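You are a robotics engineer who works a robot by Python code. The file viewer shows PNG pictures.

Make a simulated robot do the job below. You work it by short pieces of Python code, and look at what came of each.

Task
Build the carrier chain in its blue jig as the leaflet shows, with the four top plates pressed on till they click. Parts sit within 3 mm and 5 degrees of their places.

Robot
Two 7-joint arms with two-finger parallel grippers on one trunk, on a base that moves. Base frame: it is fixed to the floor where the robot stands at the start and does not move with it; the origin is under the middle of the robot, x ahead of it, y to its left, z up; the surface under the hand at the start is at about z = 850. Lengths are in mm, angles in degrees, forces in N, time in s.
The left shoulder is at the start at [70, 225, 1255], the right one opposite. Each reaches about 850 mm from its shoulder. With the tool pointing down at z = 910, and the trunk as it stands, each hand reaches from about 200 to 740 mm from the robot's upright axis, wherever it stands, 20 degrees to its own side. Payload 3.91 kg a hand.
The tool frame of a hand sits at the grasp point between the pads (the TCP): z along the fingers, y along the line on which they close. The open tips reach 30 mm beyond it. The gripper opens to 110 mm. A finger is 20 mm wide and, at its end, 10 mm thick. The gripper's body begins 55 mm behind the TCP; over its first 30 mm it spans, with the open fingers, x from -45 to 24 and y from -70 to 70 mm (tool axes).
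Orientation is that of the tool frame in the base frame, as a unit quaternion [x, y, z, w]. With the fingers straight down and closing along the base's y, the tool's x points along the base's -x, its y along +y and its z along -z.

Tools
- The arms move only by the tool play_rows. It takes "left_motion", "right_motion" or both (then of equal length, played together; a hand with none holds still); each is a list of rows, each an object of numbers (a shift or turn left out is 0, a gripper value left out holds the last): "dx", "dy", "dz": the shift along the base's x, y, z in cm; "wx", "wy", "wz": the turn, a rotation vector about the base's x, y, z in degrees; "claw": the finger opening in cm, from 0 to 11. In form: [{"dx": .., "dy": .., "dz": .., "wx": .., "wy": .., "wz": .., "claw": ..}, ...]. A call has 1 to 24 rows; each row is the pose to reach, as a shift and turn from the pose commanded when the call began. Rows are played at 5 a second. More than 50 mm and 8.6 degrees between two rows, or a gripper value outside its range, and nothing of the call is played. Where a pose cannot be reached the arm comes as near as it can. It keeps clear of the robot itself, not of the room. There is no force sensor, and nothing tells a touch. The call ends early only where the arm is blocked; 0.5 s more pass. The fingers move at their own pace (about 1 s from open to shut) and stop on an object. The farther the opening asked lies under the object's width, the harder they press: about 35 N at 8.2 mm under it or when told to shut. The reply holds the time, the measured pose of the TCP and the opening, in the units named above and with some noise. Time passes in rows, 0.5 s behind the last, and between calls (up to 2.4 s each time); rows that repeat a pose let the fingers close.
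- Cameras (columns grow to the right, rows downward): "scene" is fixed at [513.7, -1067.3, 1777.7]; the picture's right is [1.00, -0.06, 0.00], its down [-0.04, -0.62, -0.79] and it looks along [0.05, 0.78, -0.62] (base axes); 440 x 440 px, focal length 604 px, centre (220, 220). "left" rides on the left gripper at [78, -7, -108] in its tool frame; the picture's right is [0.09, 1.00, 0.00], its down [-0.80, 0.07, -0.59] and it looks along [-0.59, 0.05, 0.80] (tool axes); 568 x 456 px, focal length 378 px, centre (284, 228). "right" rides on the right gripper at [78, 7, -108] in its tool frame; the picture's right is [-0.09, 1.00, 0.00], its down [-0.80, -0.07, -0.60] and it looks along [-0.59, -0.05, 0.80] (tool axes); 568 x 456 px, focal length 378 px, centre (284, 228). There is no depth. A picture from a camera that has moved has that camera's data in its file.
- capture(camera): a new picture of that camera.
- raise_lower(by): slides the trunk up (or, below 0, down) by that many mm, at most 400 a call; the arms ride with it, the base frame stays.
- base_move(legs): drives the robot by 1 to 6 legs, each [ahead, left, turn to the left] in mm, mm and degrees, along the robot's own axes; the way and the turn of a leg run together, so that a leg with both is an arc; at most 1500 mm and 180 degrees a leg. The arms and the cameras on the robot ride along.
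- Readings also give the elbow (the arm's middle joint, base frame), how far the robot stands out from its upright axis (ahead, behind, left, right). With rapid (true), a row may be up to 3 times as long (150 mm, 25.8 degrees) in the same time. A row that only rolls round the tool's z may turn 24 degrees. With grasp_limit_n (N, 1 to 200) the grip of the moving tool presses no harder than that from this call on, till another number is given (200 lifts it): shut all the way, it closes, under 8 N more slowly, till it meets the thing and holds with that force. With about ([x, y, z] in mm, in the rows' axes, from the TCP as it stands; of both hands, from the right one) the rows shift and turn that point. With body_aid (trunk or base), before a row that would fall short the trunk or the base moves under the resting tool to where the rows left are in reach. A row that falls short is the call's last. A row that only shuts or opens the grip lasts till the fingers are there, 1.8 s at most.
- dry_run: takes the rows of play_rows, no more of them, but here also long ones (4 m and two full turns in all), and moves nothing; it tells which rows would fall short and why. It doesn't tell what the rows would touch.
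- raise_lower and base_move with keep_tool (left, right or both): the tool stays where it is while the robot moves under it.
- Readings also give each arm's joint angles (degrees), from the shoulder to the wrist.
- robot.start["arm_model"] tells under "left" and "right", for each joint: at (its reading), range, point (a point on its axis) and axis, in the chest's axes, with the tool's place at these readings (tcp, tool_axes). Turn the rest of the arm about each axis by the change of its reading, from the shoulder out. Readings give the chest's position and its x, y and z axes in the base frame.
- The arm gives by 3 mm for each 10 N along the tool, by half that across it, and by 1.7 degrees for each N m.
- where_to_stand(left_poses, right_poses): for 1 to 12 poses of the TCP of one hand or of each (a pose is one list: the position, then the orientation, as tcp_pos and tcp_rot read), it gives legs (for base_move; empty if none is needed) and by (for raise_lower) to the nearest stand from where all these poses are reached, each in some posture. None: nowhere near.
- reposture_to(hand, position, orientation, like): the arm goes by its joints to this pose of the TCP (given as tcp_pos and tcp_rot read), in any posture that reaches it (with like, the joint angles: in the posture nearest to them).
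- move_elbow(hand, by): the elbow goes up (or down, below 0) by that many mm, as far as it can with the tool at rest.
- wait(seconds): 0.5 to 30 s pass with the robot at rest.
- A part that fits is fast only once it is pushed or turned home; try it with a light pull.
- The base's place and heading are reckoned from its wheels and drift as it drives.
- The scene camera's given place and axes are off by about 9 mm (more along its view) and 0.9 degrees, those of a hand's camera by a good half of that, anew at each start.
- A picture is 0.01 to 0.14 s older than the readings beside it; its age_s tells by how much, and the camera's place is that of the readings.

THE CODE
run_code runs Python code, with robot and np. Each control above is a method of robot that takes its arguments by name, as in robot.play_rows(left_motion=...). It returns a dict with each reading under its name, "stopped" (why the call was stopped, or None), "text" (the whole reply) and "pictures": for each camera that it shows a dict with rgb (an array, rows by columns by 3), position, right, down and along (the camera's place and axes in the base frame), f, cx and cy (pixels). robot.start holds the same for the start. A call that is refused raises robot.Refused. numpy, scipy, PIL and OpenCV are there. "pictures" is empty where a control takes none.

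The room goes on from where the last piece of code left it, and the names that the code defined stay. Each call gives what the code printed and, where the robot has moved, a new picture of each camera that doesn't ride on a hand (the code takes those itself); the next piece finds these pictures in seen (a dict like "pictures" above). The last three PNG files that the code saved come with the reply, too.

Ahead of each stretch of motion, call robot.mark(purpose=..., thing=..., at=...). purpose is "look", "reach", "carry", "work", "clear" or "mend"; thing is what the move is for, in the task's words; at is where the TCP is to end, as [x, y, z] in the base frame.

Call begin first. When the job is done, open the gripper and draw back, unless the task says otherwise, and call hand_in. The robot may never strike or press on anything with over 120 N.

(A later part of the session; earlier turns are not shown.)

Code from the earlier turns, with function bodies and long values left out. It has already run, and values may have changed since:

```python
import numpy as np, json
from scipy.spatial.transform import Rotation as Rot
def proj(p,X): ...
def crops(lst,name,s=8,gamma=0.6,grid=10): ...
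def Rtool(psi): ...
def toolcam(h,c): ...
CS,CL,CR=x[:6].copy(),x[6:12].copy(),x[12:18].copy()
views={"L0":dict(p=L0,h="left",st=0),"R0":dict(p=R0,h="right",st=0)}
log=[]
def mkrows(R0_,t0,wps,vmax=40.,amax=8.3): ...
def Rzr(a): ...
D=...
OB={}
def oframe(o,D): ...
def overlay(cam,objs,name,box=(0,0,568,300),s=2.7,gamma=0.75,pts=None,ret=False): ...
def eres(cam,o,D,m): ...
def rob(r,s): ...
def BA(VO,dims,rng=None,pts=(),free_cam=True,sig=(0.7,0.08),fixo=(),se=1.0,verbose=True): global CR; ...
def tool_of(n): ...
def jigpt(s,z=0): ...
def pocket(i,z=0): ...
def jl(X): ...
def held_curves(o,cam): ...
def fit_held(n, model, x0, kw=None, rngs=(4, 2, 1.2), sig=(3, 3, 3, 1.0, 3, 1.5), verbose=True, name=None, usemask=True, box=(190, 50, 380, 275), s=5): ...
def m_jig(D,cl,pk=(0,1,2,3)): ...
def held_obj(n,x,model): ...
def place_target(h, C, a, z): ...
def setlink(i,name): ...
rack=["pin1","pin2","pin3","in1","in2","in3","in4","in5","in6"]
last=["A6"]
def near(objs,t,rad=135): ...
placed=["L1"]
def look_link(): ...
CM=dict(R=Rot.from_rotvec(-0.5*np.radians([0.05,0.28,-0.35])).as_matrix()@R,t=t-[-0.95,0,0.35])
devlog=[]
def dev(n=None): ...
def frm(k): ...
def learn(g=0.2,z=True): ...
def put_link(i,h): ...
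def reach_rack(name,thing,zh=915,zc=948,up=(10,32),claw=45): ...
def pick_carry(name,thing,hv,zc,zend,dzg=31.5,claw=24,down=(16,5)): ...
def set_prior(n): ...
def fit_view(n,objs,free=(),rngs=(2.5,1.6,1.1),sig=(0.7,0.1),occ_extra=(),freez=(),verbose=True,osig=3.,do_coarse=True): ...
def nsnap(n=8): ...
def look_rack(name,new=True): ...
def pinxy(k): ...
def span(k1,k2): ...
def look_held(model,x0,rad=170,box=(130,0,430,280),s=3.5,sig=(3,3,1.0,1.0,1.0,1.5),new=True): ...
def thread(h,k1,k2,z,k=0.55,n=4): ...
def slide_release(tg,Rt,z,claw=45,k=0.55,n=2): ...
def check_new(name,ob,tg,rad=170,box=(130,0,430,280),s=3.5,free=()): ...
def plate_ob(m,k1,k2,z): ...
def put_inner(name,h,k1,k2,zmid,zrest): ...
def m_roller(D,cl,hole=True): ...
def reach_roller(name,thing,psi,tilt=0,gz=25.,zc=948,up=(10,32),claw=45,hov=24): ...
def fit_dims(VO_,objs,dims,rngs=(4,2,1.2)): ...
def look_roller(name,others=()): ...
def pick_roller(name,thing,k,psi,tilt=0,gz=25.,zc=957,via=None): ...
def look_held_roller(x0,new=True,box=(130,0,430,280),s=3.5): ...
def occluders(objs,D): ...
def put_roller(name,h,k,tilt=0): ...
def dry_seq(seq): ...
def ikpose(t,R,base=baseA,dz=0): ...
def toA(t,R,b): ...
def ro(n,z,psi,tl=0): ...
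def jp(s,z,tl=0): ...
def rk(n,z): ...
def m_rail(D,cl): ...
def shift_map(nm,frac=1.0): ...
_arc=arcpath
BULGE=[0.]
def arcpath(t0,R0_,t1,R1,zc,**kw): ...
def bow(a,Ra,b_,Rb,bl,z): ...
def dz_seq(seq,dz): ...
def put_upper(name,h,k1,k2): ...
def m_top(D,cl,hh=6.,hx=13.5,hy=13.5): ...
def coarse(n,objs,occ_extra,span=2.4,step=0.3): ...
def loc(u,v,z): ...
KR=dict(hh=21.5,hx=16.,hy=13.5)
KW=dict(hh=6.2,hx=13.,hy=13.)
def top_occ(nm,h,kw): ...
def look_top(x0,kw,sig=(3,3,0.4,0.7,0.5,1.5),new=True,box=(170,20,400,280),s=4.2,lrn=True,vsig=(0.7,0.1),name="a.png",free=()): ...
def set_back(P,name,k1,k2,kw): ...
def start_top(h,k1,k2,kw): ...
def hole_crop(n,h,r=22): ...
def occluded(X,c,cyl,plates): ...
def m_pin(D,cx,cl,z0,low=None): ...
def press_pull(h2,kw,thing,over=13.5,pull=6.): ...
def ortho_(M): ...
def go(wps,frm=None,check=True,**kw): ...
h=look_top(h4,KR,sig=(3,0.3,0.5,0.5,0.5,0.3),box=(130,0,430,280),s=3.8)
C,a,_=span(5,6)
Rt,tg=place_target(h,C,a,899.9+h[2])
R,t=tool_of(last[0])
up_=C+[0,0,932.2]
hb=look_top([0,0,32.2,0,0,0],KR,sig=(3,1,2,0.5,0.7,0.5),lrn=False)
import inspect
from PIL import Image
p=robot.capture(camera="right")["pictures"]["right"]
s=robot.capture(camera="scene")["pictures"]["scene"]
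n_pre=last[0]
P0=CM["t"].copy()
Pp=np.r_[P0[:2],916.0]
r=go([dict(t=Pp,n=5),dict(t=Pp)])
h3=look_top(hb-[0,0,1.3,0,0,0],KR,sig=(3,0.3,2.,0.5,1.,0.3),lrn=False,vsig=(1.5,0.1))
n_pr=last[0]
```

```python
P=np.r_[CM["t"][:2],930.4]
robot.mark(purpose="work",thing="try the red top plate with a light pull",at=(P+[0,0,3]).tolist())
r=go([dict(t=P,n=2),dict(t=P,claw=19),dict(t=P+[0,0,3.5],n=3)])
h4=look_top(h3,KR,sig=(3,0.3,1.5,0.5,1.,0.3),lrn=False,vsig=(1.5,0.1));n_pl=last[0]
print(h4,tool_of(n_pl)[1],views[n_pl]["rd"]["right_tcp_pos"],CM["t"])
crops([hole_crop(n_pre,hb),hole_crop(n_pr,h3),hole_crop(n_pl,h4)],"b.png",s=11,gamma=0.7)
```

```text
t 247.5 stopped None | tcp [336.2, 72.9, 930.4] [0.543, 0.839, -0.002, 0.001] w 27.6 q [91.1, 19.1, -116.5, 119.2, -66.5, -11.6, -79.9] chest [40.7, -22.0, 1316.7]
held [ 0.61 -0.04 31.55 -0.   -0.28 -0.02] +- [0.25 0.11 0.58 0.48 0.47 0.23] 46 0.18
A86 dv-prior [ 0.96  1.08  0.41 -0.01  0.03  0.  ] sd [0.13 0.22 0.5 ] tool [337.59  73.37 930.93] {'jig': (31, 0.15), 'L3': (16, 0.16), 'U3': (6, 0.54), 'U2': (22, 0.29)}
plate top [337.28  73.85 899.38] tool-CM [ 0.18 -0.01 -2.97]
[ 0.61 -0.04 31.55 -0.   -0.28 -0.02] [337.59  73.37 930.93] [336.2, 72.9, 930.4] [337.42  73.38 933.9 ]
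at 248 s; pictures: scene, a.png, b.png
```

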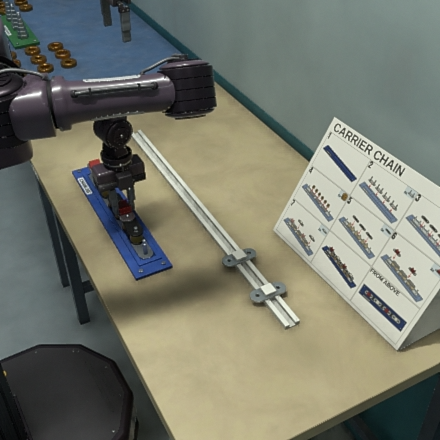

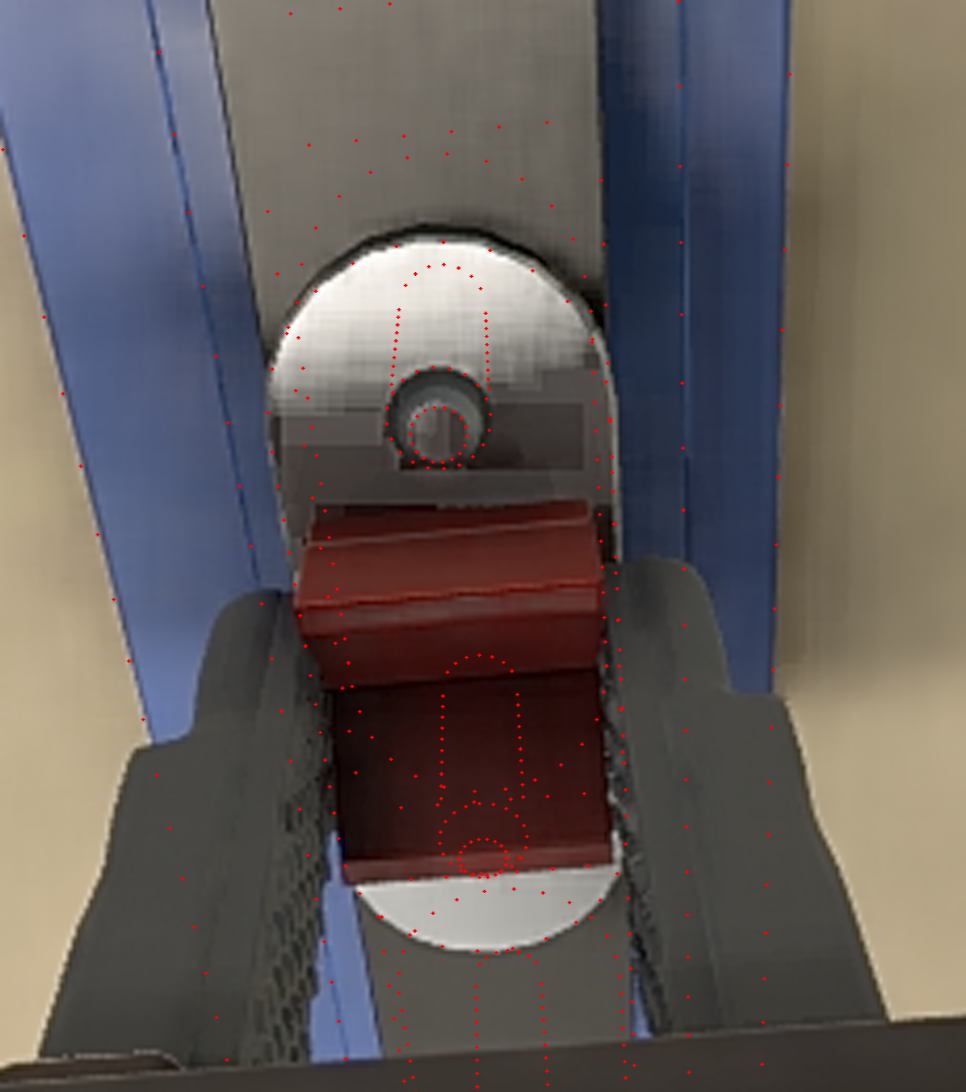

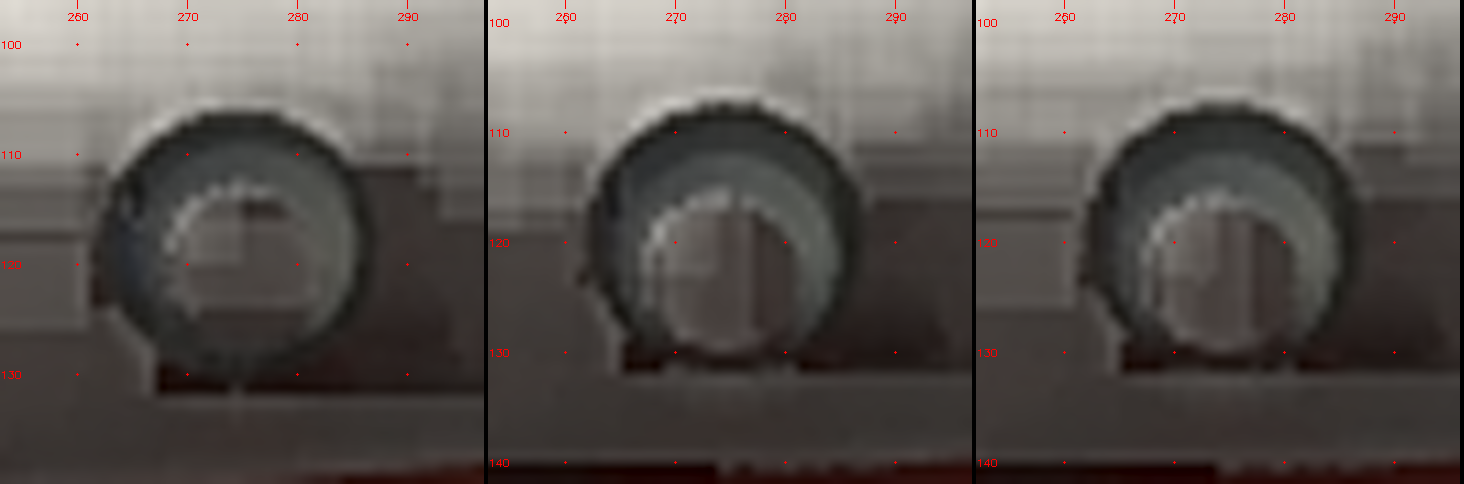

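```python
from PIL import ImageDraw
ims=[]
for i in range(66,87):
    n=f"A{i}"
    if n not in views: continue
    v=views[n];im=Image.fromarray(np.clip(v["p"]["rgb"],0,255).astype(np.uint8)).crop((250,90,300,150)).resize((200,240),Image.BICUBIC)
    im=Image.fromarray((255*(np.asarray(im)/255.)**0.7).astype(np.uint8))
    d=ImageDraw.Draw(im);d.text((2,2),f"{n} z={tool_of(n)[1][2]:.1f} y={tool_of(n)[1][1]:.0f} t={v['rd'].get('time')}",fill=(255,0,0));ims.append(im)
W=Image.new("RGB",(200*7,240*3))
for k,im in enumerate(ims): W.paste(im,(200*(k%7),240*(k//7)))
W.save("c.png")
for d_ in devlog[-12:]: print(d_)
```

```text
('A61', array([ 0.32,  1.  , -0.2 ]), array([ 0.05, -0.16,  0.09]))
('A62', array([ 0.92, -0.5 , -1.3 ]), array([-0.31,  0.18,  0.05]))
('A63', array([-0.09,  0.71, -0.41]), array([-0.11, -0.18,  0.12]))
('A64', array([ 0.3 ,  0.79, -0.1 ]), array([-0.08, -0.09,  0.29]))
('A65', array([ 0.21,  0.33, -0.48]), array([ 0.26, -0.14,  0.14]))
('A66', array([ 0.2 , -1.03,  0.16]), array([0.03, 0.08, 0.17]))
('A67', array([-0.07, -0.93,  0.14]), array([ 0.07, -0.12, -0.32]))
('A73', array([ 1.04, -1.41,  0.46]), array([-0.19, -0.27, -0.12]))
('A74', array([-0.76, -0.69,  0.54]), array([ 0.12, -0.24, -0.07]))
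('A75', array([ 0.35,  0.19, -0.69]), array([-0.03,  0.21, -0.03]))
('A79', array([-0.55,  0.01, -0.13]), array([ 0.12,  0.33, -0.17]))
('A83', array([-0.18,  0.71, -0.5 ]), array([-0.09, -0.06,  0.04]))
at 248 s; pictures: c.png
```

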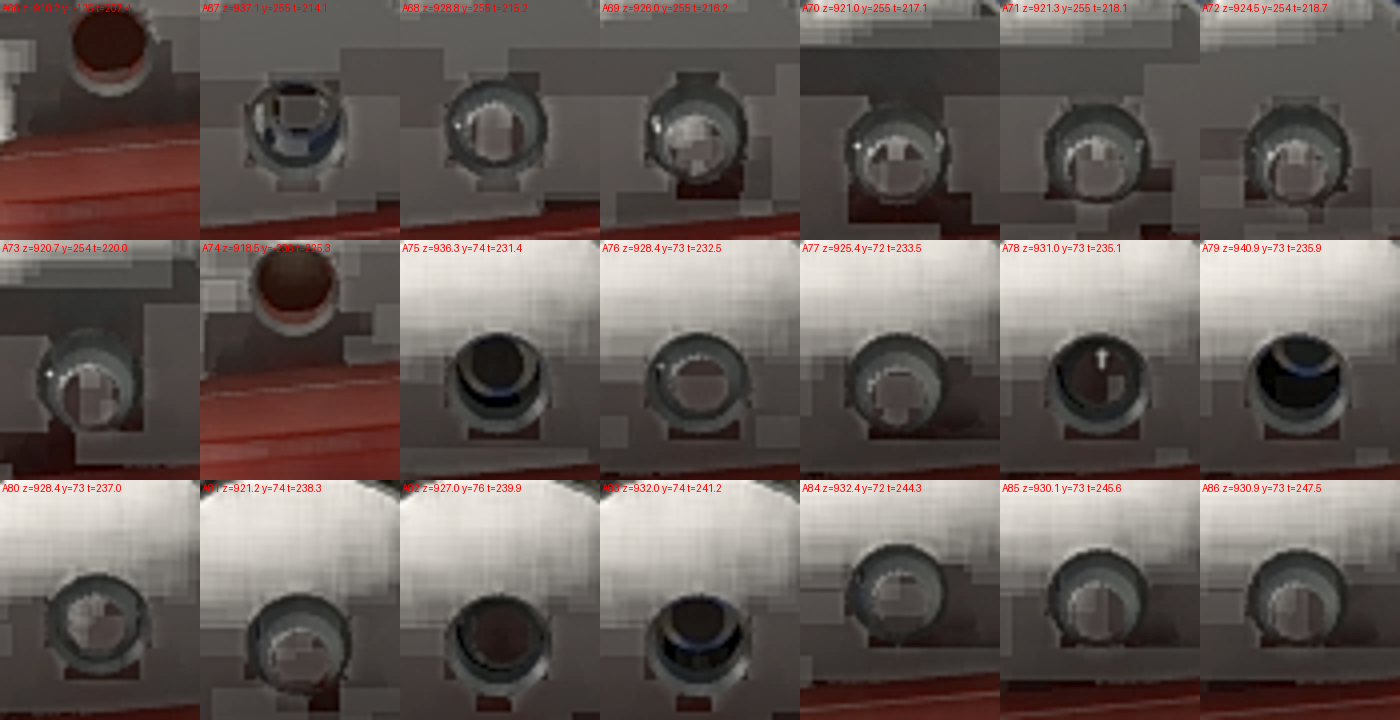

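```python
robot.mark(purpose="clear",thing="red top plate: ease back and let go",at=P.tolist())
go([dict(t=P+[0,0,0.3],n=2),dict(t=P+[0,0,0.3],claw=40)])
ob=plate_ob("top",5,6,900.0);ob["kw"]=KR;OB["T3"]=ob;placed.append("T3")
nm=nsnap(12);objs=["jig"]+near(placed,P,170)
cam=fit_view(nm,objs,free=["T3"],freez=["T3"],osig=1.5);print("in jig",jl(oframe(OB["T3"],D)[1]));learn(z=False)
overlay(cam,["jig","T3"]+[o for o in objs if o[0]=="L"],"a.png",box=(170,20,400,280),s=4.2,gamma=0.7)
crops([hole_crop(n_pre,hb),hole_crop(n_pl,h4),hole_crop(nm,h4)],"b.png",s=11,gamma=0.7)
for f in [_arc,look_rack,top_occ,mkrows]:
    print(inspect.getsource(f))
print(BULGE,rack,placed)
```

```text
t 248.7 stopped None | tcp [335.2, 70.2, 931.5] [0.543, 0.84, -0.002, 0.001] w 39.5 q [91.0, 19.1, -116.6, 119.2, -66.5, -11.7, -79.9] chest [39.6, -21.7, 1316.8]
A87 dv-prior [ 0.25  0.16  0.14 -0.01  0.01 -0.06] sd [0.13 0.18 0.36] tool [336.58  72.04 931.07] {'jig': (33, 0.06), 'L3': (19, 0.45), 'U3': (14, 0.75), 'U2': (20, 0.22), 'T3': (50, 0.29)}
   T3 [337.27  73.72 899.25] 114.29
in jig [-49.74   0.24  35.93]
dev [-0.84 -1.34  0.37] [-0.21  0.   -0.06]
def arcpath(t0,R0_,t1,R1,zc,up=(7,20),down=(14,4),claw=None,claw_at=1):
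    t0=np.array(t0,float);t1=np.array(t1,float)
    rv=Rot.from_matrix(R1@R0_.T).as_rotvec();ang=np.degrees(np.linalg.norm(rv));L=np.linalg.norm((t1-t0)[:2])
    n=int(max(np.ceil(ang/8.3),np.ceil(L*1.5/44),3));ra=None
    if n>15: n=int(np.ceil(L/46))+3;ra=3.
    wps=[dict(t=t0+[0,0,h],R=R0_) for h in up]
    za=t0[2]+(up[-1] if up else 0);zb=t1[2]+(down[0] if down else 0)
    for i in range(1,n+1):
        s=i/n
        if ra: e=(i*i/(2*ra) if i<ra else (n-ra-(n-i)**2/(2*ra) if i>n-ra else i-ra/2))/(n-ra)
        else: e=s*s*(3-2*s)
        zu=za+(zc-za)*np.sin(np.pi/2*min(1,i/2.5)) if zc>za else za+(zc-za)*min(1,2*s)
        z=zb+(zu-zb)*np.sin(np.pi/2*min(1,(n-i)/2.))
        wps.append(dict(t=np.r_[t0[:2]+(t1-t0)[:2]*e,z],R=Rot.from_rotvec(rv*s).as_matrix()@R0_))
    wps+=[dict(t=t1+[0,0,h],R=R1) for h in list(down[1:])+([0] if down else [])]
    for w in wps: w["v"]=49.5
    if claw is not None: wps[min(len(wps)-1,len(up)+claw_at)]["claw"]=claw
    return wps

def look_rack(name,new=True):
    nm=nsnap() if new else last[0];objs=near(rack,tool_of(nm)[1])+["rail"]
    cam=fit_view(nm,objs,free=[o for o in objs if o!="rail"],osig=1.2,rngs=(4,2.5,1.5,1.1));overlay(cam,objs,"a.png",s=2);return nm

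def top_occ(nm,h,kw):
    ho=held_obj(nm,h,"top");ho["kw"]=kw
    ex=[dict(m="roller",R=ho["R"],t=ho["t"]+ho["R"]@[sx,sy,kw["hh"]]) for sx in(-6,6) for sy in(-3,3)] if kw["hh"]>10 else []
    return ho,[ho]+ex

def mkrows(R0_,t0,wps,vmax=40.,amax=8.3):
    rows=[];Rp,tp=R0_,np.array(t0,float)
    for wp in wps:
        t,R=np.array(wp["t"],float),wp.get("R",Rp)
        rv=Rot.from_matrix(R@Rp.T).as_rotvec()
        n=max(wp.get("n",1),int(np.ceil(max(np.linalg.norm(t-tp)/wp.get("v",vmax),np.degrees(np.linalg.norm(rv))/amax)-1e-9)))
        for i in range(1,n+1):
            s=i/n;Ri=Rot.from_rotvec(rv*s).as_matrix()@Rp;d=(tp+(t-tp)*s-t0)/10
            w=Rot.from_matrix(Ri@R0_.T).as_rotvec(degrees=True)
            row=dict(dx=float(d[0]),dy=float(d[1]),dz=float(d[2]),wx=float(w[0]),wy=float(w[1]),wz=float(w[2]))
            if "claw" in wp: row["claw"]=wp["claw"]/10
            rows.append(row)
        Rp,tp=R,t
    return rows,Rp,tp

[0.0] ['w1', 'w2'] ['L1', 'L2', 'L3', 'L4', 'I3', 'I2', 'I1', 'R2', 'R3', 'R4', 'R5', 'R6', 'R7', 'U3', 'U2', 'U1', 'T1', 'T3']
at 249 s; pictures: scene, a.png, b.png
```

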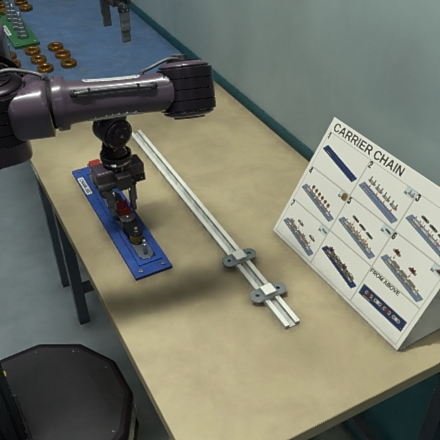

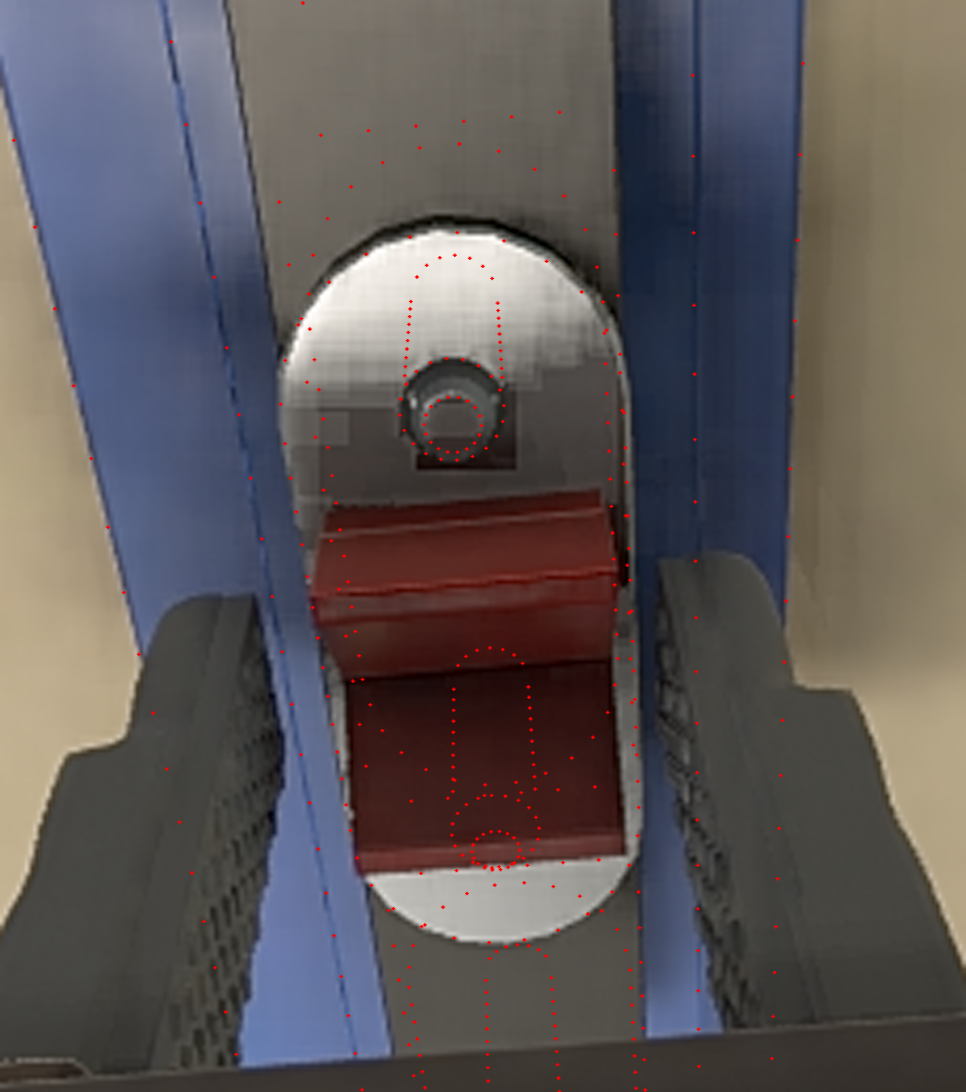

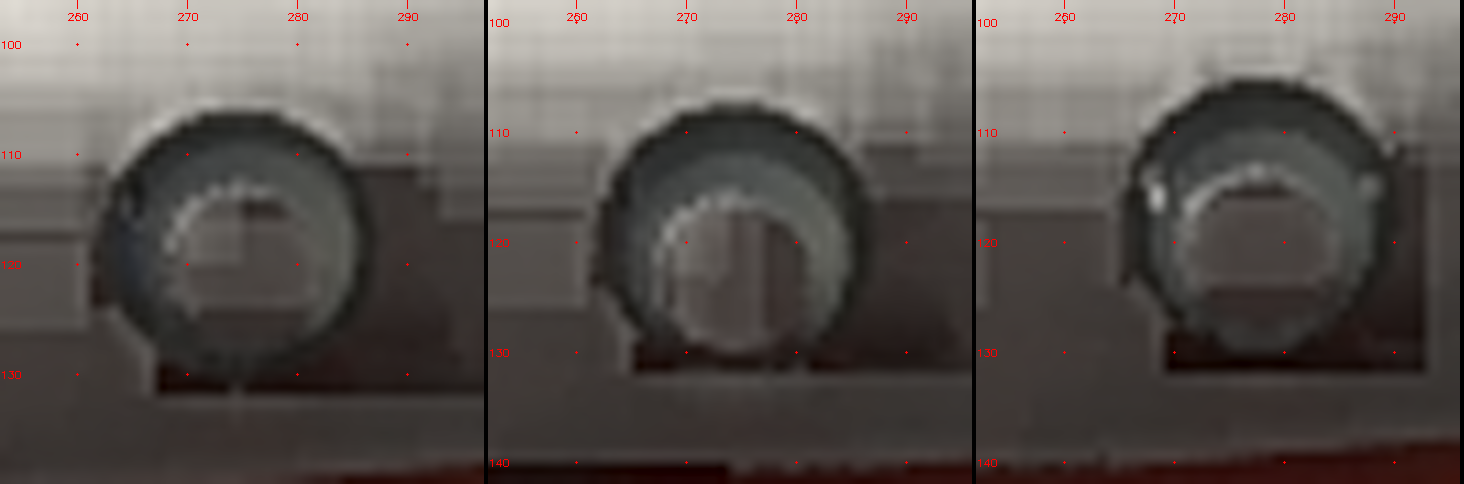

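```python
o=OB["w1"];R,t=frm(0);hv=np.array([o["x"],o["y"],918.])
robot.mark(purpose="reach",thing="white top plate",at=[float(o["x"]),float(o["y"]),897.6])
go(arcpath(t,R,hv,Rtool(o["a"]-180),970,up=(12,32),down=(22,6)))
nm=look_rack("w1");learn();t=tool_of(nm)[1];o=OB["w1"];print(t,o)
```

```text
t 252.8 stopped None | tcp [596.2, -69.4, 917.2] [0.975, 0.221, 0.001, -0.001] w 39.5 q [89.2, 51.8, -114.5, 92.6, -64.8, -1.7, -48.2] chest [40.8, -21.8, 1317.1]
A88 dv-prior [-0.19  0.19  0.14 -0.04 -0.01 -0.12] sd [0.25 0.5  0.27] tool [596.79 -69.11 917.88] {'w1': (83, 0.13), 'w2': (66, 0.11), 'rail': (147, 0.08)}
   w1 [597.76 -69.21 866.05] 25.34
   w2 [ 648.71 -180.92  866.05] 24.21
dev [-0.94 -0.05 -0.12] [ 0.01 -0.06 -0.1 ]
[596.79 -69.11 917.88] {'m': 'top', 'x': np.float64(597.7643068162058), 'y': np.float64(-69.20749010180097), 'a': np.float64(25.335749226134745), 'z': 'zt', 'kw': {'hh': 6.2, 'hx': 13.0, 'hy': 13.0}}
at 253 s; pictures: scene, a.png
```

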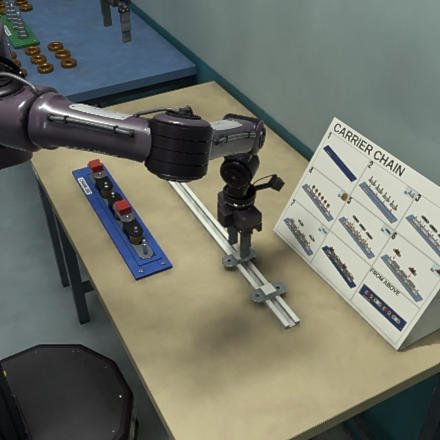

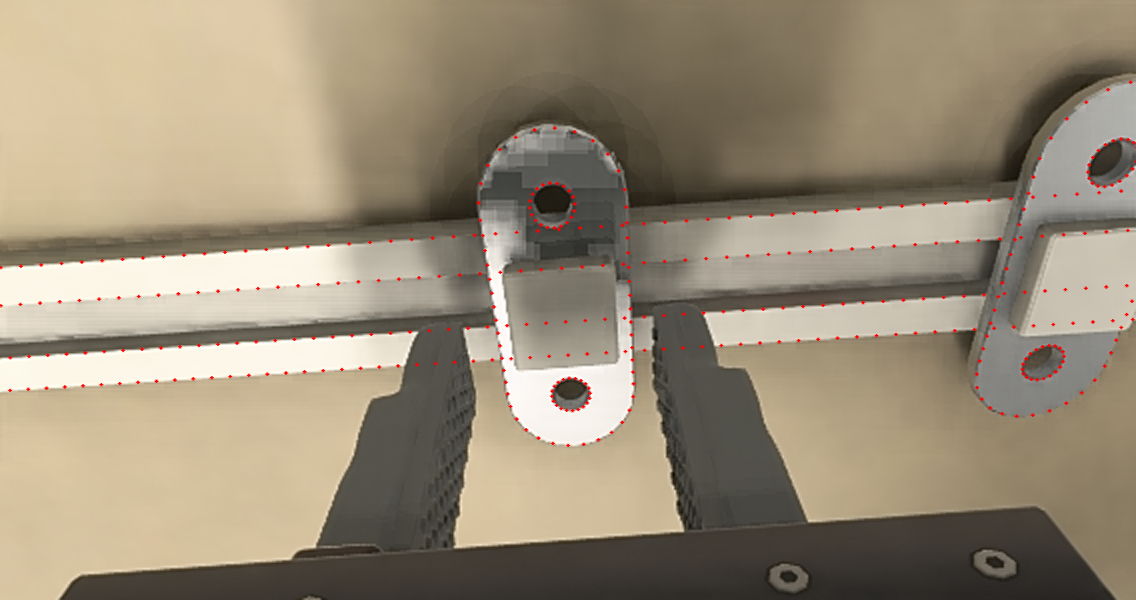

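```python
def pick_white(name,hv,zc=976,zg=898.2,down=(28,10)):
    o=OB[name];R,t=frm(0.55);tg=np.array([o["x"],o["y"],zg]);Rg=Rtool(o["a"]-180)
    go([dict(t=tg+[0,0,4],R=Rg,n=1),dict(t=tg),dict(t=tg),dict(t=tg,claw=16)],frm=(R,t))
    w=log[-1]["right_gripper_width"];assert 23<w<28.5,w
    rack.remove(name)
    robot.mark(purpose="carry",thing="white top plate",at=[float(hv[0]),float(hv[1]),931.5])
    go(arcpath(CM["t"],CM["R"],hv,Rtool(OB["jig"]["a"]-180),zc,down=down))
C,a,L=span(3,4);print(C,a,L)
hvw=np.r_[C,943.2]
# clearance check on the planned path against the two red blocks
o=OB["w1"];wps=arcpath([o["x"],o["y"],898.2],Rtool(o["a"]-180),hvw,Rtool(OB["jig"]["a"]-180),976,down=(28,10))
for w in wps: print(np.round(w["t"],0),round(np.hypot(w["t"][0]-OB["T3"]["x"],w["t"][1]-OB["T3"]["y"])))
pick_white("w1",hvw)
h=look_top(np.array([0,0,32.15,0,0,0.]),KW,sig=(3,3,0.7,0.7,1.0,1.5))
```

```text
[296.41 165.57   0.  ] 114.96992768525365 50.00000000000001
Traceback (most recent call last):
  File "code107", line 12, in <module>
    o=OB["w1"];wps=arcpath([o["x"],o["y"],898.2],Rtool(o["a"]-180),hvw,Rtool(OB["jig"]["a"]-180),976,down=(28,10))
                   ~~~~~~~^^^^^^^^^^^^^^^^^^^^^^^^^^^^^^^^^^^^^^^^^^^^^^^^^^^^^^^^^^^^^^^^^^^^^^^^^^^^^^^^^^^^^^^^
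  File "code67", line 6, in arcpath
    if not b: return _arc(t0,R0_,t1,R1,zc,**kw)
                     ~~~~^^^^^^^^^^^^^^^^^^^^^^
  File "code63", line 11, in arcpath
    rv=Rot.from_matrix(R1@R0_.T).as_rotvec();ang=np.degrees(np.linalg.norm(rv));L=np.linalg.norm((t1-t0)[:2])
                                                                                                  ~~^~~
ValueError: operands could not be broadcast together with shapes (4,) (3,)
at 253 s; pictures: none, as the robot has not moved
```

```python
hvw=np.r_[C[:2],943.2]
o=OB["w1"];wps=arcpath([o["x"],o["y"],898.2],Rtool(o["a"]-180),hvw,Rtool(OB["jig"]["a"]-180),976,down=(28,10))
for w in wps:
    dd=np.hypot(w["t"][0]-OB["T3"]["x"],w["t"][1]-OB["T3"]["y"]);print(np.round(w["t"],0),round(dd))
    assert dd>85 or w["t"][2]>966
pick_white("w1",hvw)
h=look_top(np.array([0,0,32.15,0,0,0.]),KW,sig=(3,3,0.7,0.7,1.0,1.5))
```

```text
[598. -69. 905.] 297
[598. -69. 918.] 297
[593. -66. 952.] 292
[581. -56. 973.] 276
[562. -41. 976.] 253
[538. -23. 976.] 223
[510.  -1. 976.] 188
[479.  23. 976.] 151
[447.  48. 976.] 113
[415.  73. 976.] 78
[384.  97. 976.] 53
[356. 119. 976.] 49
[332. 138. 976.] 64
[313. 153. 976.] 82
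[301. 162. 975.] 96
[296. 166. 971.] 101
[296. 166. 953.] 101
[296. 166. 943.] 101
t 254.2 stopped None | tcp [597.8, -69.4, 897.8] [0.975, 0.221, 0.0, 0.0] w 25.1 q [86.8, 50.6, -115.0, 90.1, -62.4, -2.2, -49.2] chest [40.9, -21.7, 1317.1]
t 258.9 stopped None | tcp [297.0, 162.2, 945.3] [0.545, 0.838, 0.0, 0.0] w 25.3 q [92.7, 0.5, -112.2, 106.1, -67.8, -3.6, -72.8] chest [38.7, -21.8, 1312.8]
held [-0.25  0.07 31.77 -0.03 -0.06  0.21] +- [0.22 0.08 0.49 0.64 0.43 0.17] 63 0.1
A89 dv-prior [ 1.21  0.42 -0.5   0.04 -0.05  0.05] sd [0.14 0.16 0.34] tool [297.75 164.4  943.4 ] {'jig': (34, 0.26), 'L2': (5, 0.94), 'U2': (6, 0.53), 'U1': (19, 0.57), 'T1': (7, 0.2), 'T3': (8, 0.29)}
plate top [297.88 164.23 911.63] tool-CM [ 1.35 -1.17  0.2 ]
dev [ 1.35 -1.17  0.2 ] [ 0.05  0.08 -0.05]
at 259 s; pictures: scene, a.png
```

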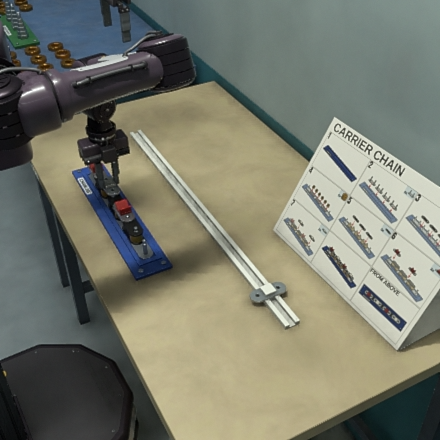

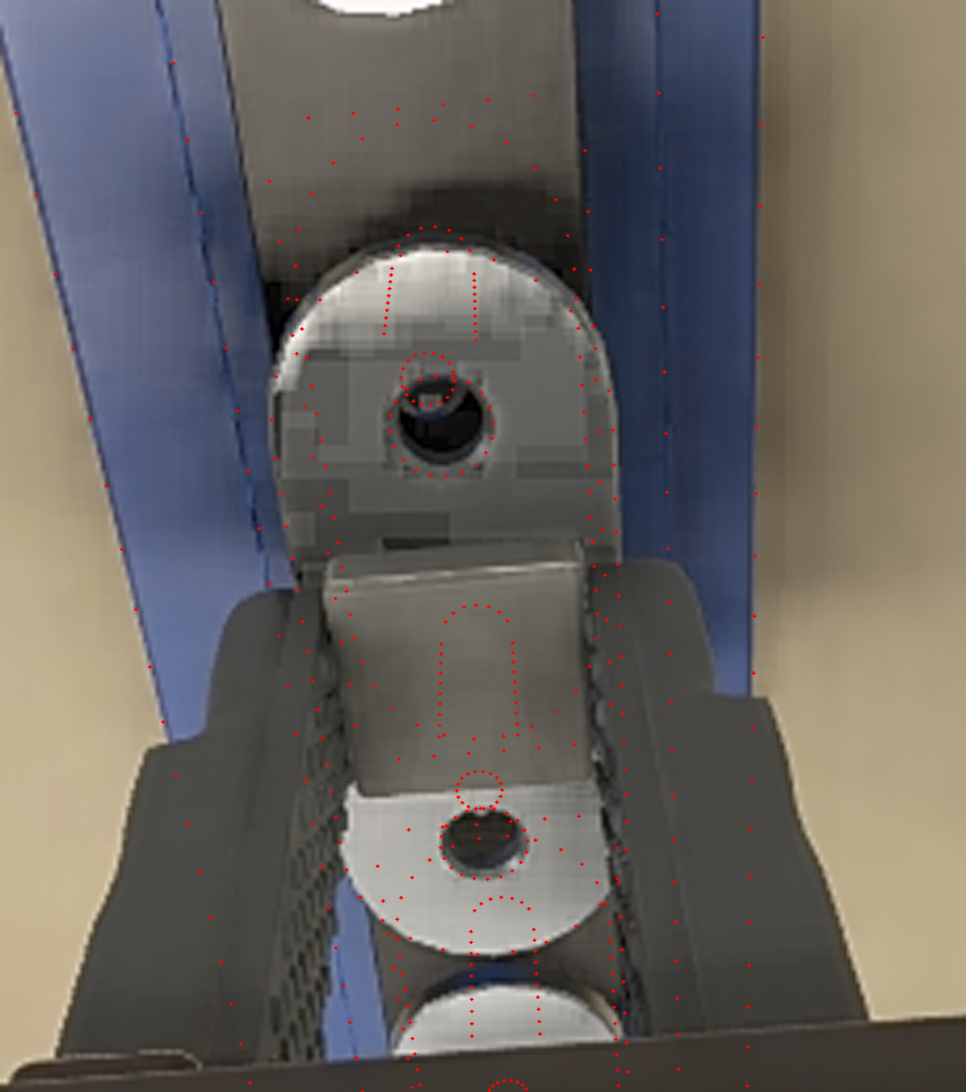

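```python
h2,off=start_top(h,3,4,KW)
```

```text
correction [-1.52  1.37 -8.63] 1.1409023601424337
t 260.0 stopped None | tcp [294.8, 164.8, 934.6] [0.538, 0.843, -0.001, 0.001] w 25.3 q [91.9, -0.2, -113.2, 105.1, -67.1, -4.2, -74.1] chest [38.8, -21.8, 1312.8]
held [-0.12  0.1  31.51 -0.04  0.11  0.23] +- [0.27 0.08 0.59 0.48 0.5  0.15] 61 0.13
A90 dv-prior [ 1.21 -0.53 -0.29  0.01 -0.01  0.09] sd [0.11 0.15 0.32] tool [296.32 165.05 934.45] {'jig': (33, 0.24), 'L2': (34, 0.3), 'U2': (5, 0.53), 'U1': (19, 0.36), 'T1': (8, 0.44)}
plate top [296.45 164.99 902.94] tool-CM [ 0.68 -1.24 -0.24]
off [ 0.09 -0.72 -0.33]
at 260 s; pictures: scene, a.png, b.png
```

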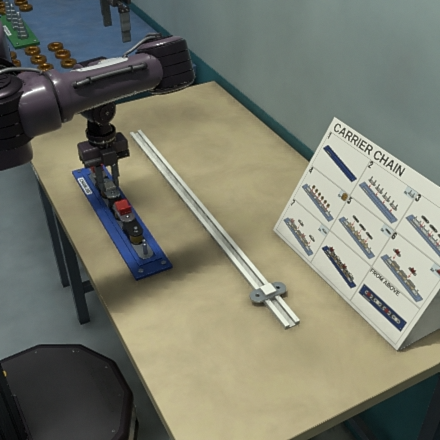

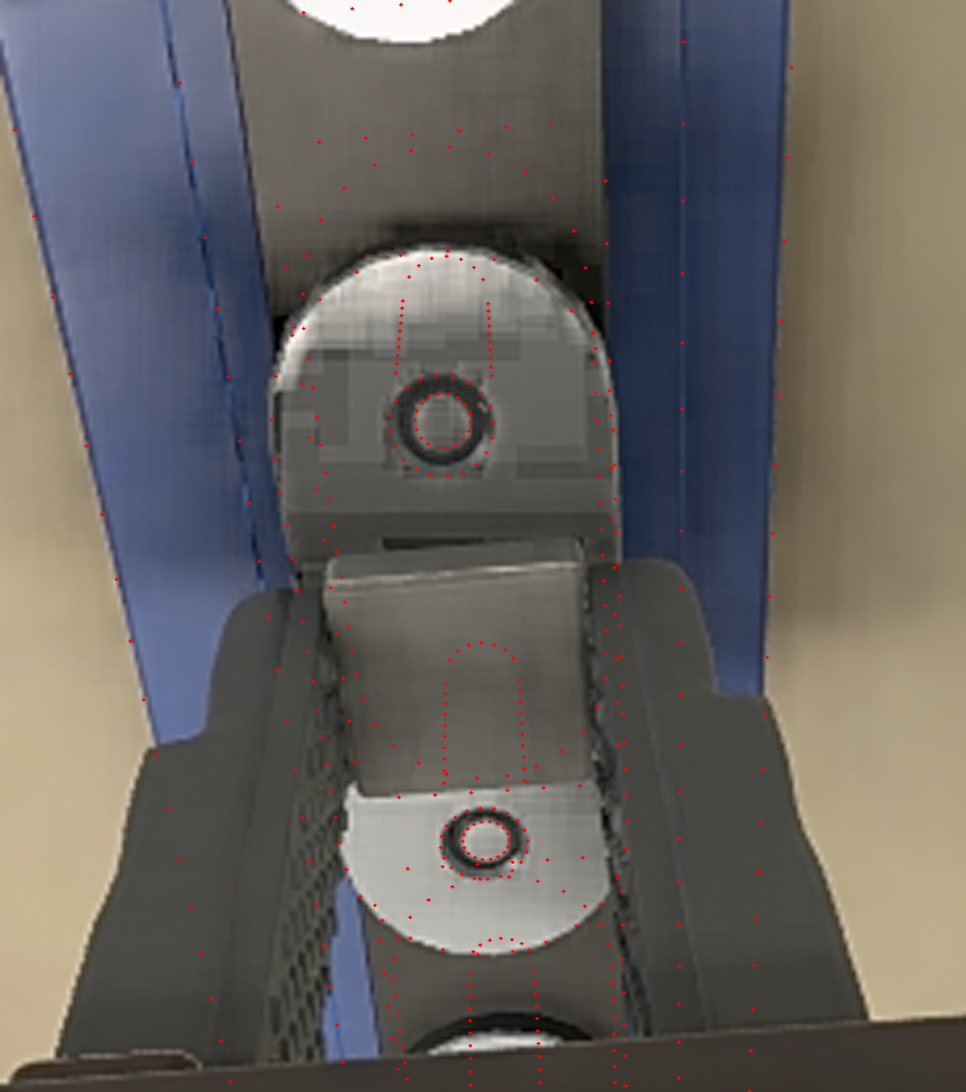

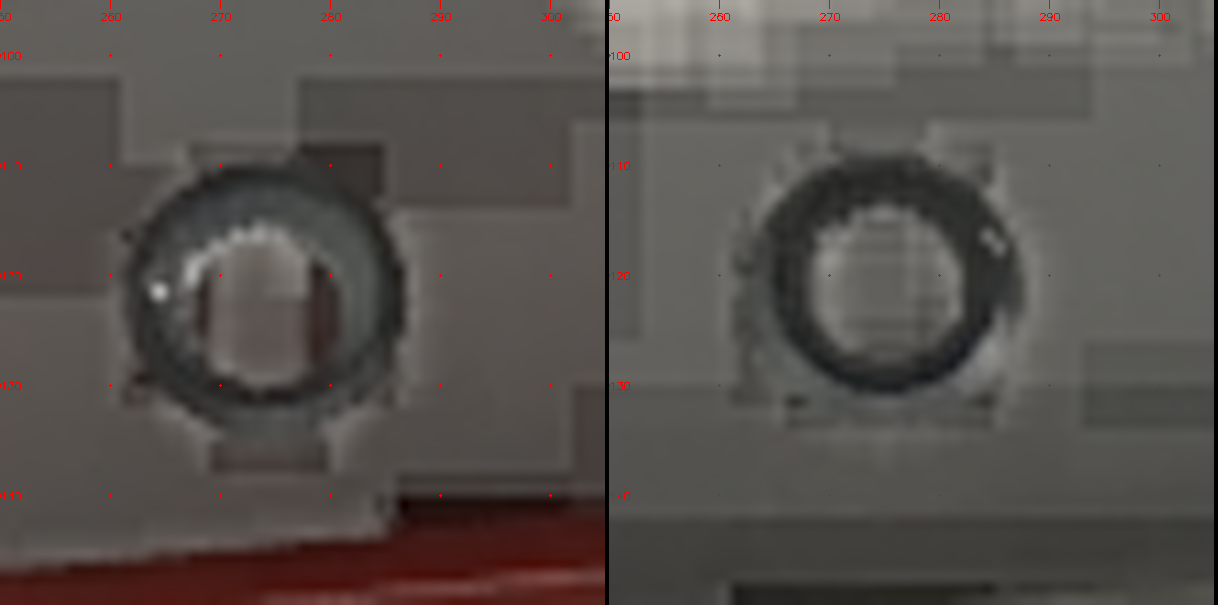

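```python
def holes2(n,h,r=20):
    c=toolcam("right",CR);out=[]
    for sx in (25,-25):
        uv=proj(c,h[:3]+Rot.from_rotvec(np.radians(h[3:])).as_matrix()@[sx,0,0]);u,v=int(round(uv[0])),int(round(uv[1]))
        out.append((views[n]["p"],u-r,v-r,u+r,v+r))
    return out
n_pre=last[0];P0=CM["t"].copy()
robot.mark(purpose="work",thing="press the white top plate till it clicks",at=[float(P0[0]),float(P0[1]),930.3])
Pp=np.r_[P0[:2],916.2]
r=go([dict(t=Pp,n=6),dict(t=Pp)])
h3=look_top(h2-[0,0,0.5,0,0,0],KW,sig=(3,0.3,2.,0.5,1.,0.3),lrn=False,vsig=(1.5,0.1));n_pr=last[0]
print(h3,tool_of(n_pr)[1])
crops(holes2(n_pre,h2)+holes2(n_pr,h3),"b.png",s=9,gamma=0.7)
```

```text
t 261.5 stopped None | tcp [293.9, 164.6, 931.0] [0.538, 0.843, 0.001, 0.0] w 25.2 q [91.1, -0.6, -113.8, 103.9, -66.6, -4.6, -74.9] chest [37.9, -23.7, 1312.3]
held [-0.16  0.13 30.5  -0.07  0.26  0.22] +- [0.3  0.08 0.67 0.47 0.53 0.15] 64 0.13
A91 dv-prior [ 2.13  0.26 -1.17  0.02 -0.04  0.05] sd [0.11 0.14 0.33] tool [296.32 165.06 929.87] {'jig': (31, 0.21), 'L2': (33, 0.33), 'U1': (22, 0.68), 'T1': (9, 0.3)}
plate top [296.58 165.01 899.37] tool-CM [ 0.68 -1.22 13.67]
[-0.16  0.13 30.5  -0.07  0.26  0.22] [296.32 165.06 929.87]
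at 262 s; pictures: scene, a.png, b.png
```

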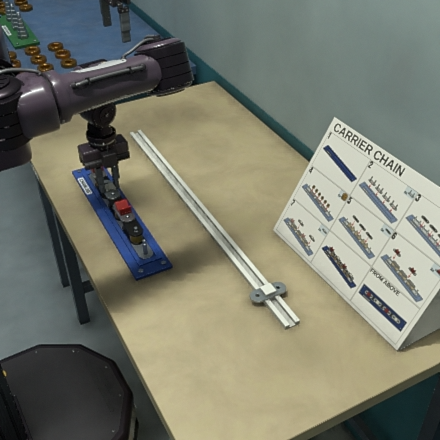

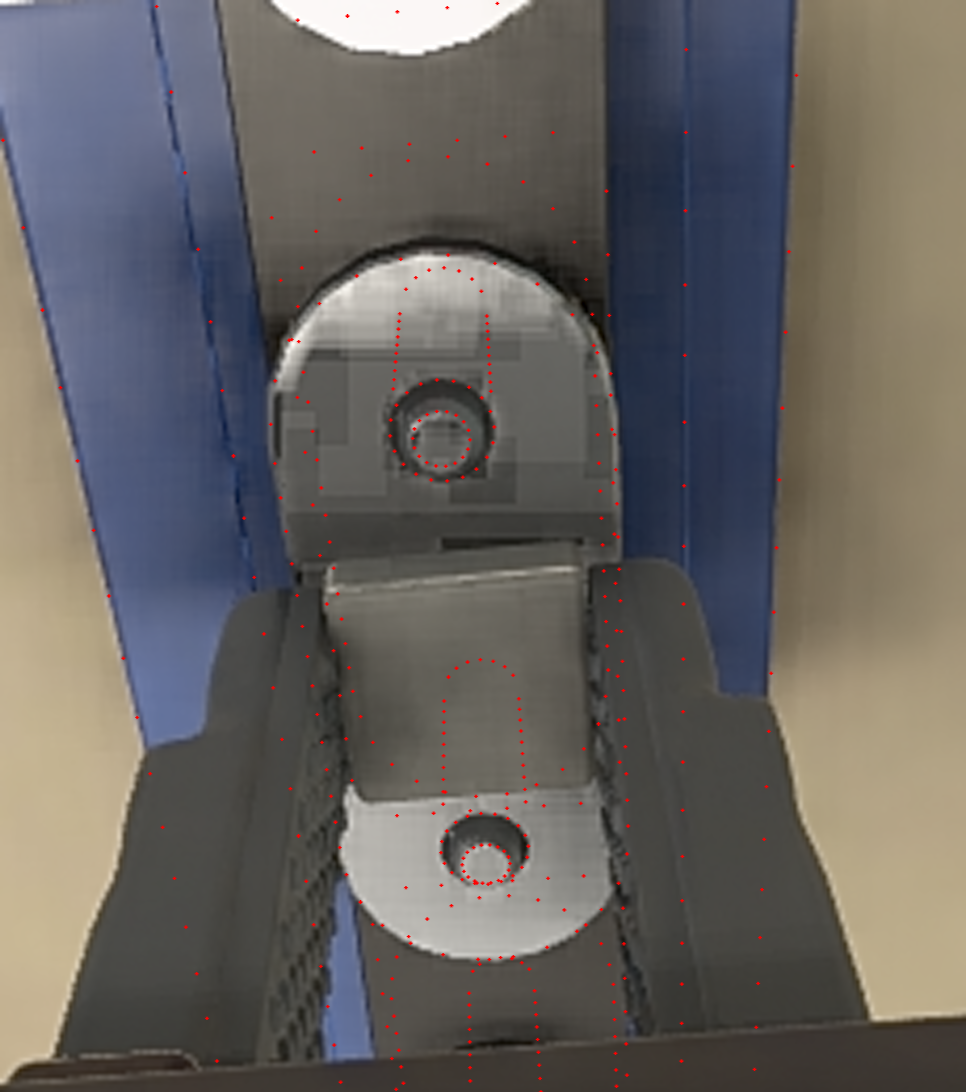

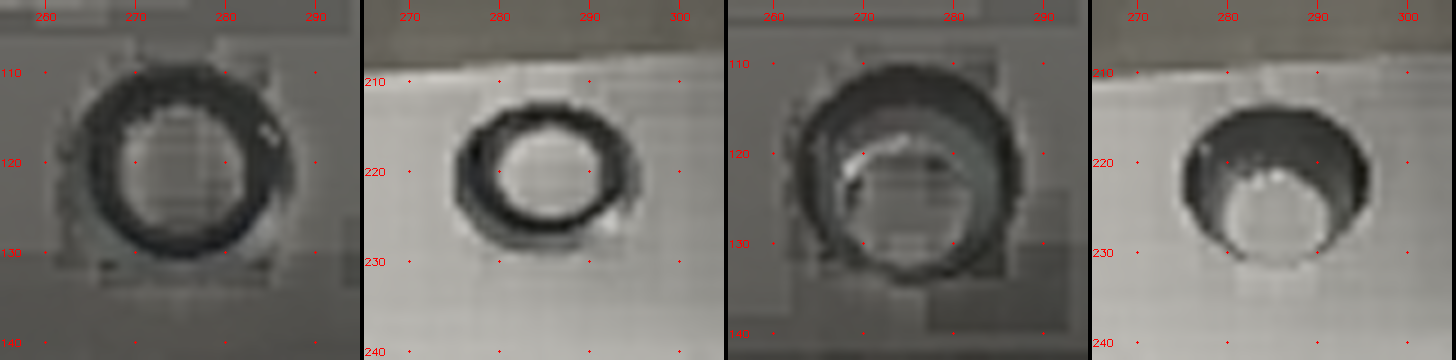

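```python
P=np.r_[CM["t"][:2],930.2]
robot.mark(purpose="work",thing="try the white top plate with a light pull",at=(P+[0,0,3.5]).tolist())
r=go([dict(t=P,n=2),dict(t=P+[0,0,3.5],n=3)])
h4=look_top(h3,KW,sig=(3,0.3,1.5,0.5,1.,0.3),lrn=False,vsig=(1.5,0.1));n_pl=last[0]
print(h4,tool_of(n_pl)[1],views[n_pl]["rd"]["right_tcp_pos"],CM["t"])
crops(holes2(n_pr,h3)+holes2(n_pl,h4),"b.png",s=9,gamma=0.7)
```

```text
t 262.6 stopped None | tcp [294.1, 164.7, 931.1] [0.538, 0.843, -0.001, -0.001] w 25.0 q [91.3, -0.3, -113.6, 104.7, -66.7, -4.7, -74.4] chest [39.8, -21.4, 1312.5]
held [-0.09  0.11 30.31 -0.09  0.35  0.23] +- [0.3  0.08 0.64 0.47 0.5  0.15] 64 0.16
A92 dv-prior [ 1.96  0.37 -0.89  0.03 -0.04  0.02] sd [0.1  0.14 0.32] tool [296.6  165.15 929.91] {'jig': (31, 0.23), 'L2': (32, 0.24), 'U1': (16, 0.69), 'T1': (9, 0.12)}
plate top [296.69 165.14 899.6 ] tool-CM [ 0.96 -1.13 -3.79]
[-0.09  0.11 30.31 -0.09  0.35  0.23] [296.6  165.15 929.91] [294.1, 164.7, 931.1] [295.64 166.28 933.7 ]
at 263 s; pictures: scene, a.png, b.png
```

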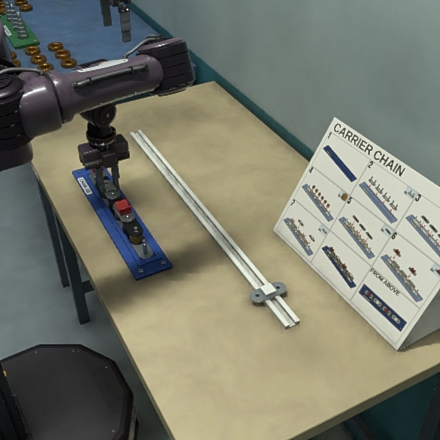

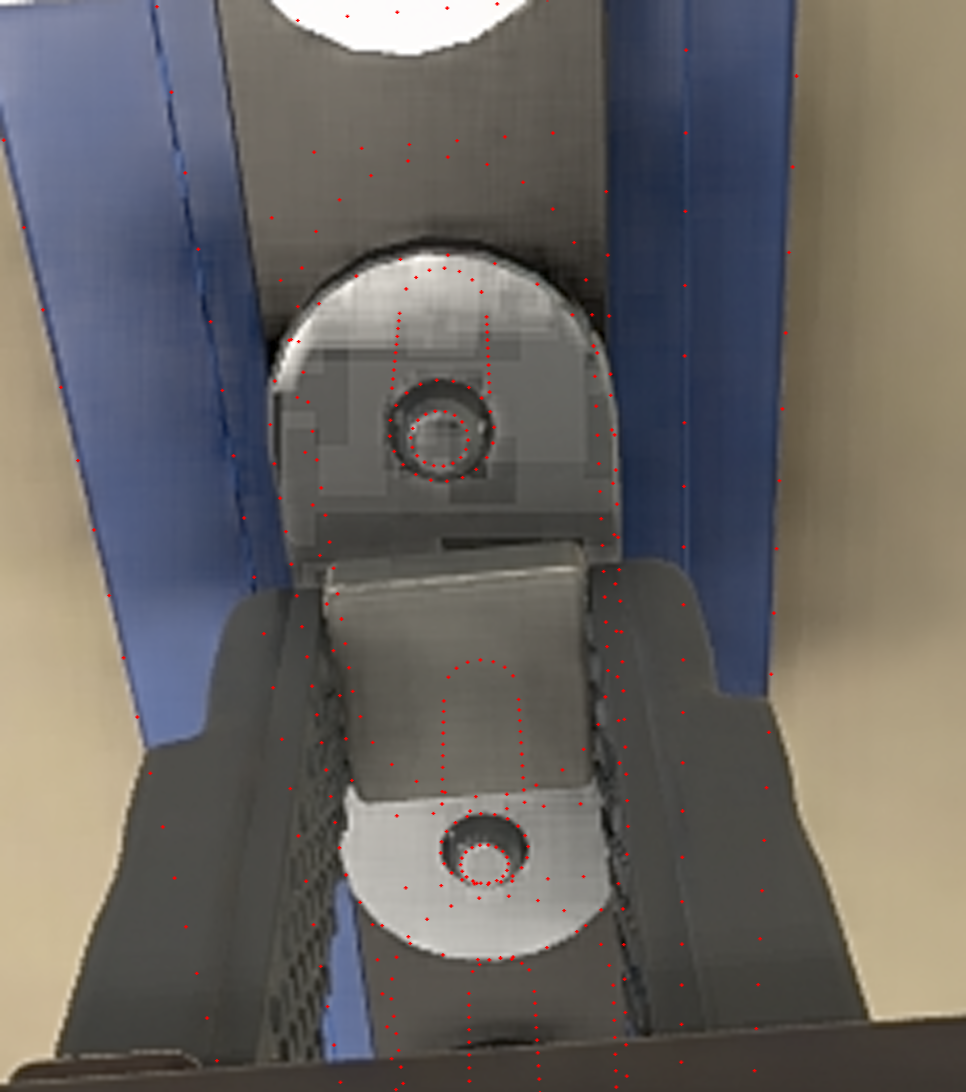

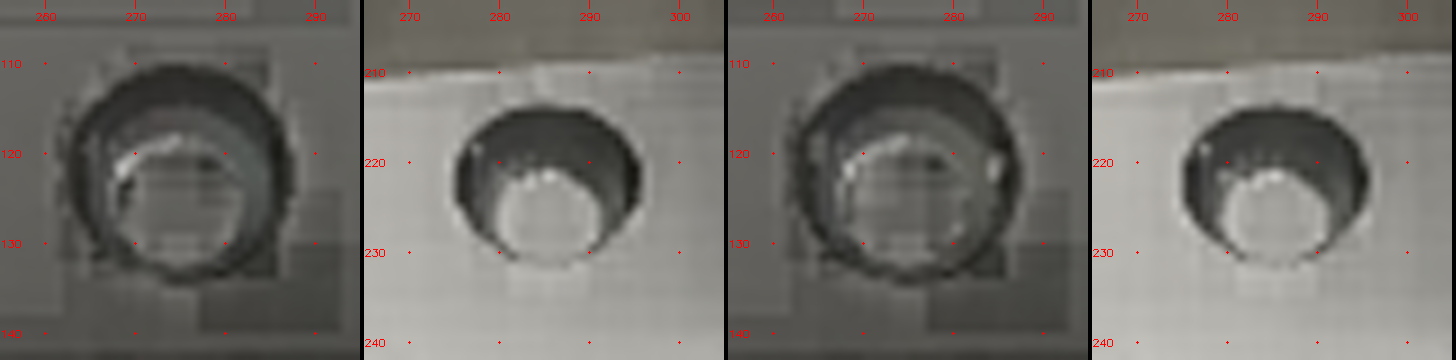

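```python
robot.mark(purpose="clear",thing="white top plate: ease back and let go",at=(P+[0,0,0.5]).tolist())
go([dict(t=P+[0,0,0.5],n=2),dict(t=P+[0,0,0.5],claw=40)])
ob=plate_ob("top",3,4,899.6);ob["kw"]=KW;OB["T2"]=ob;placed.append("T2")
nm=nsnap(12);objs=["jig"]+near(placed,P,170)
cam=fit_view(nm,objs,free=["T2"],freez=["T2"],osig=1.5);print("in jig",jl(oframe(OB["T2"],D)[1]));learn(z=False)
overlay(cam,["jig","T2"]+[o for o in objs if o[0]=="L"],"c.png",box=(170,20,400,280),s=3,gamma=0.7)
assert abs(oframe(OB["T2"],D)[1][2]-899.6)<1.2
o=OB["w2"];R,t=frm(0);hv=np.array([o["x"],o["y"],918.])
robot.mark(purpose="reach",thing="white top plate",at=[float(o["x"]),float(o["y"]),898.2])
wps=arcpath(t,R,hv,Rtool(o["a"]-180),972,up=(12,32),down=(22,6))
for w in wps:
    dd=np.hypot(w["t"][0]-OB["T3"]["x"],w["t"][1]-OB["T3"]["y"]);assert dd>90 or w["t"][2]>964,(dd,w["t"])
go(wps)
nm=look_rack("w2");learn();t=tool_of(nm)[1];o=OB["w2"];print(t,o)
```

```text
t 263.8 stopped None | tcp [295.4, 164.8, 931.1] [0.537, 0.843, -0.001, 0.0] w 40.2 q [91.3, -0.4, -113.6, 104.5, -66.8, -4.6, -74.5] chest [38.3, -20.3, 1311.8]
A93 dv-prior [ 0.77  0.3  -0.1   0.01 -0.04  0.01] sd [0.09 0.13 0.28] tool [296.03 165.99 930.58] {'jig': (33, 0.13), 'L2': (31, 0.29), 'U2': (12, 0.16), 'U1': (18, 0.66), 'T1': (9, 0.13), 'T2': (73, 0.18)}
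   T2 [296.84 165.16 899.37] 114.91
in jig [50.24 -0.18 36.05]
dev [ 0.39 -0.29 -0.12] [-0.06  0.15 -0.14]
t 268.3 stopped None | tcp [648.9, -182.6, 918.9] [0.978, 0.21, -0.001, 0.0] w 40.2 q [93.8, 62.3, -121.0, 84.5, -62.6, 4.4, -64.6] chest [40.9, -23.2, 1313.3]
A94 dv-prior [-0.03 -0.25  0.07 -0.05 -0.02 -0.1 ] sd [0.29 0.56 0.32] tool [ 648.41 -182.11  918.11] {'w2': (89, 0.2), 'rail': (124, 0.07)}
   w2 [ 648.36 -180.38  866.05] 24.02
dev [-0.3  -1.19  0.11] [-0.06  0.26 -0.07]
[ 648.41 -182.11  918.11] {'m': 'top', 'x': np.float64(648.3591743897775), 'y': np.float64(-180.38244814388693), 'a': np.float64(24.02205387984839), 'z': 'zt', 'kw': {'hh': 6.2, 'hx': 13.0, 'hy': 13.0}}
at 268 s; pictures: scene, c.png, a.png
```

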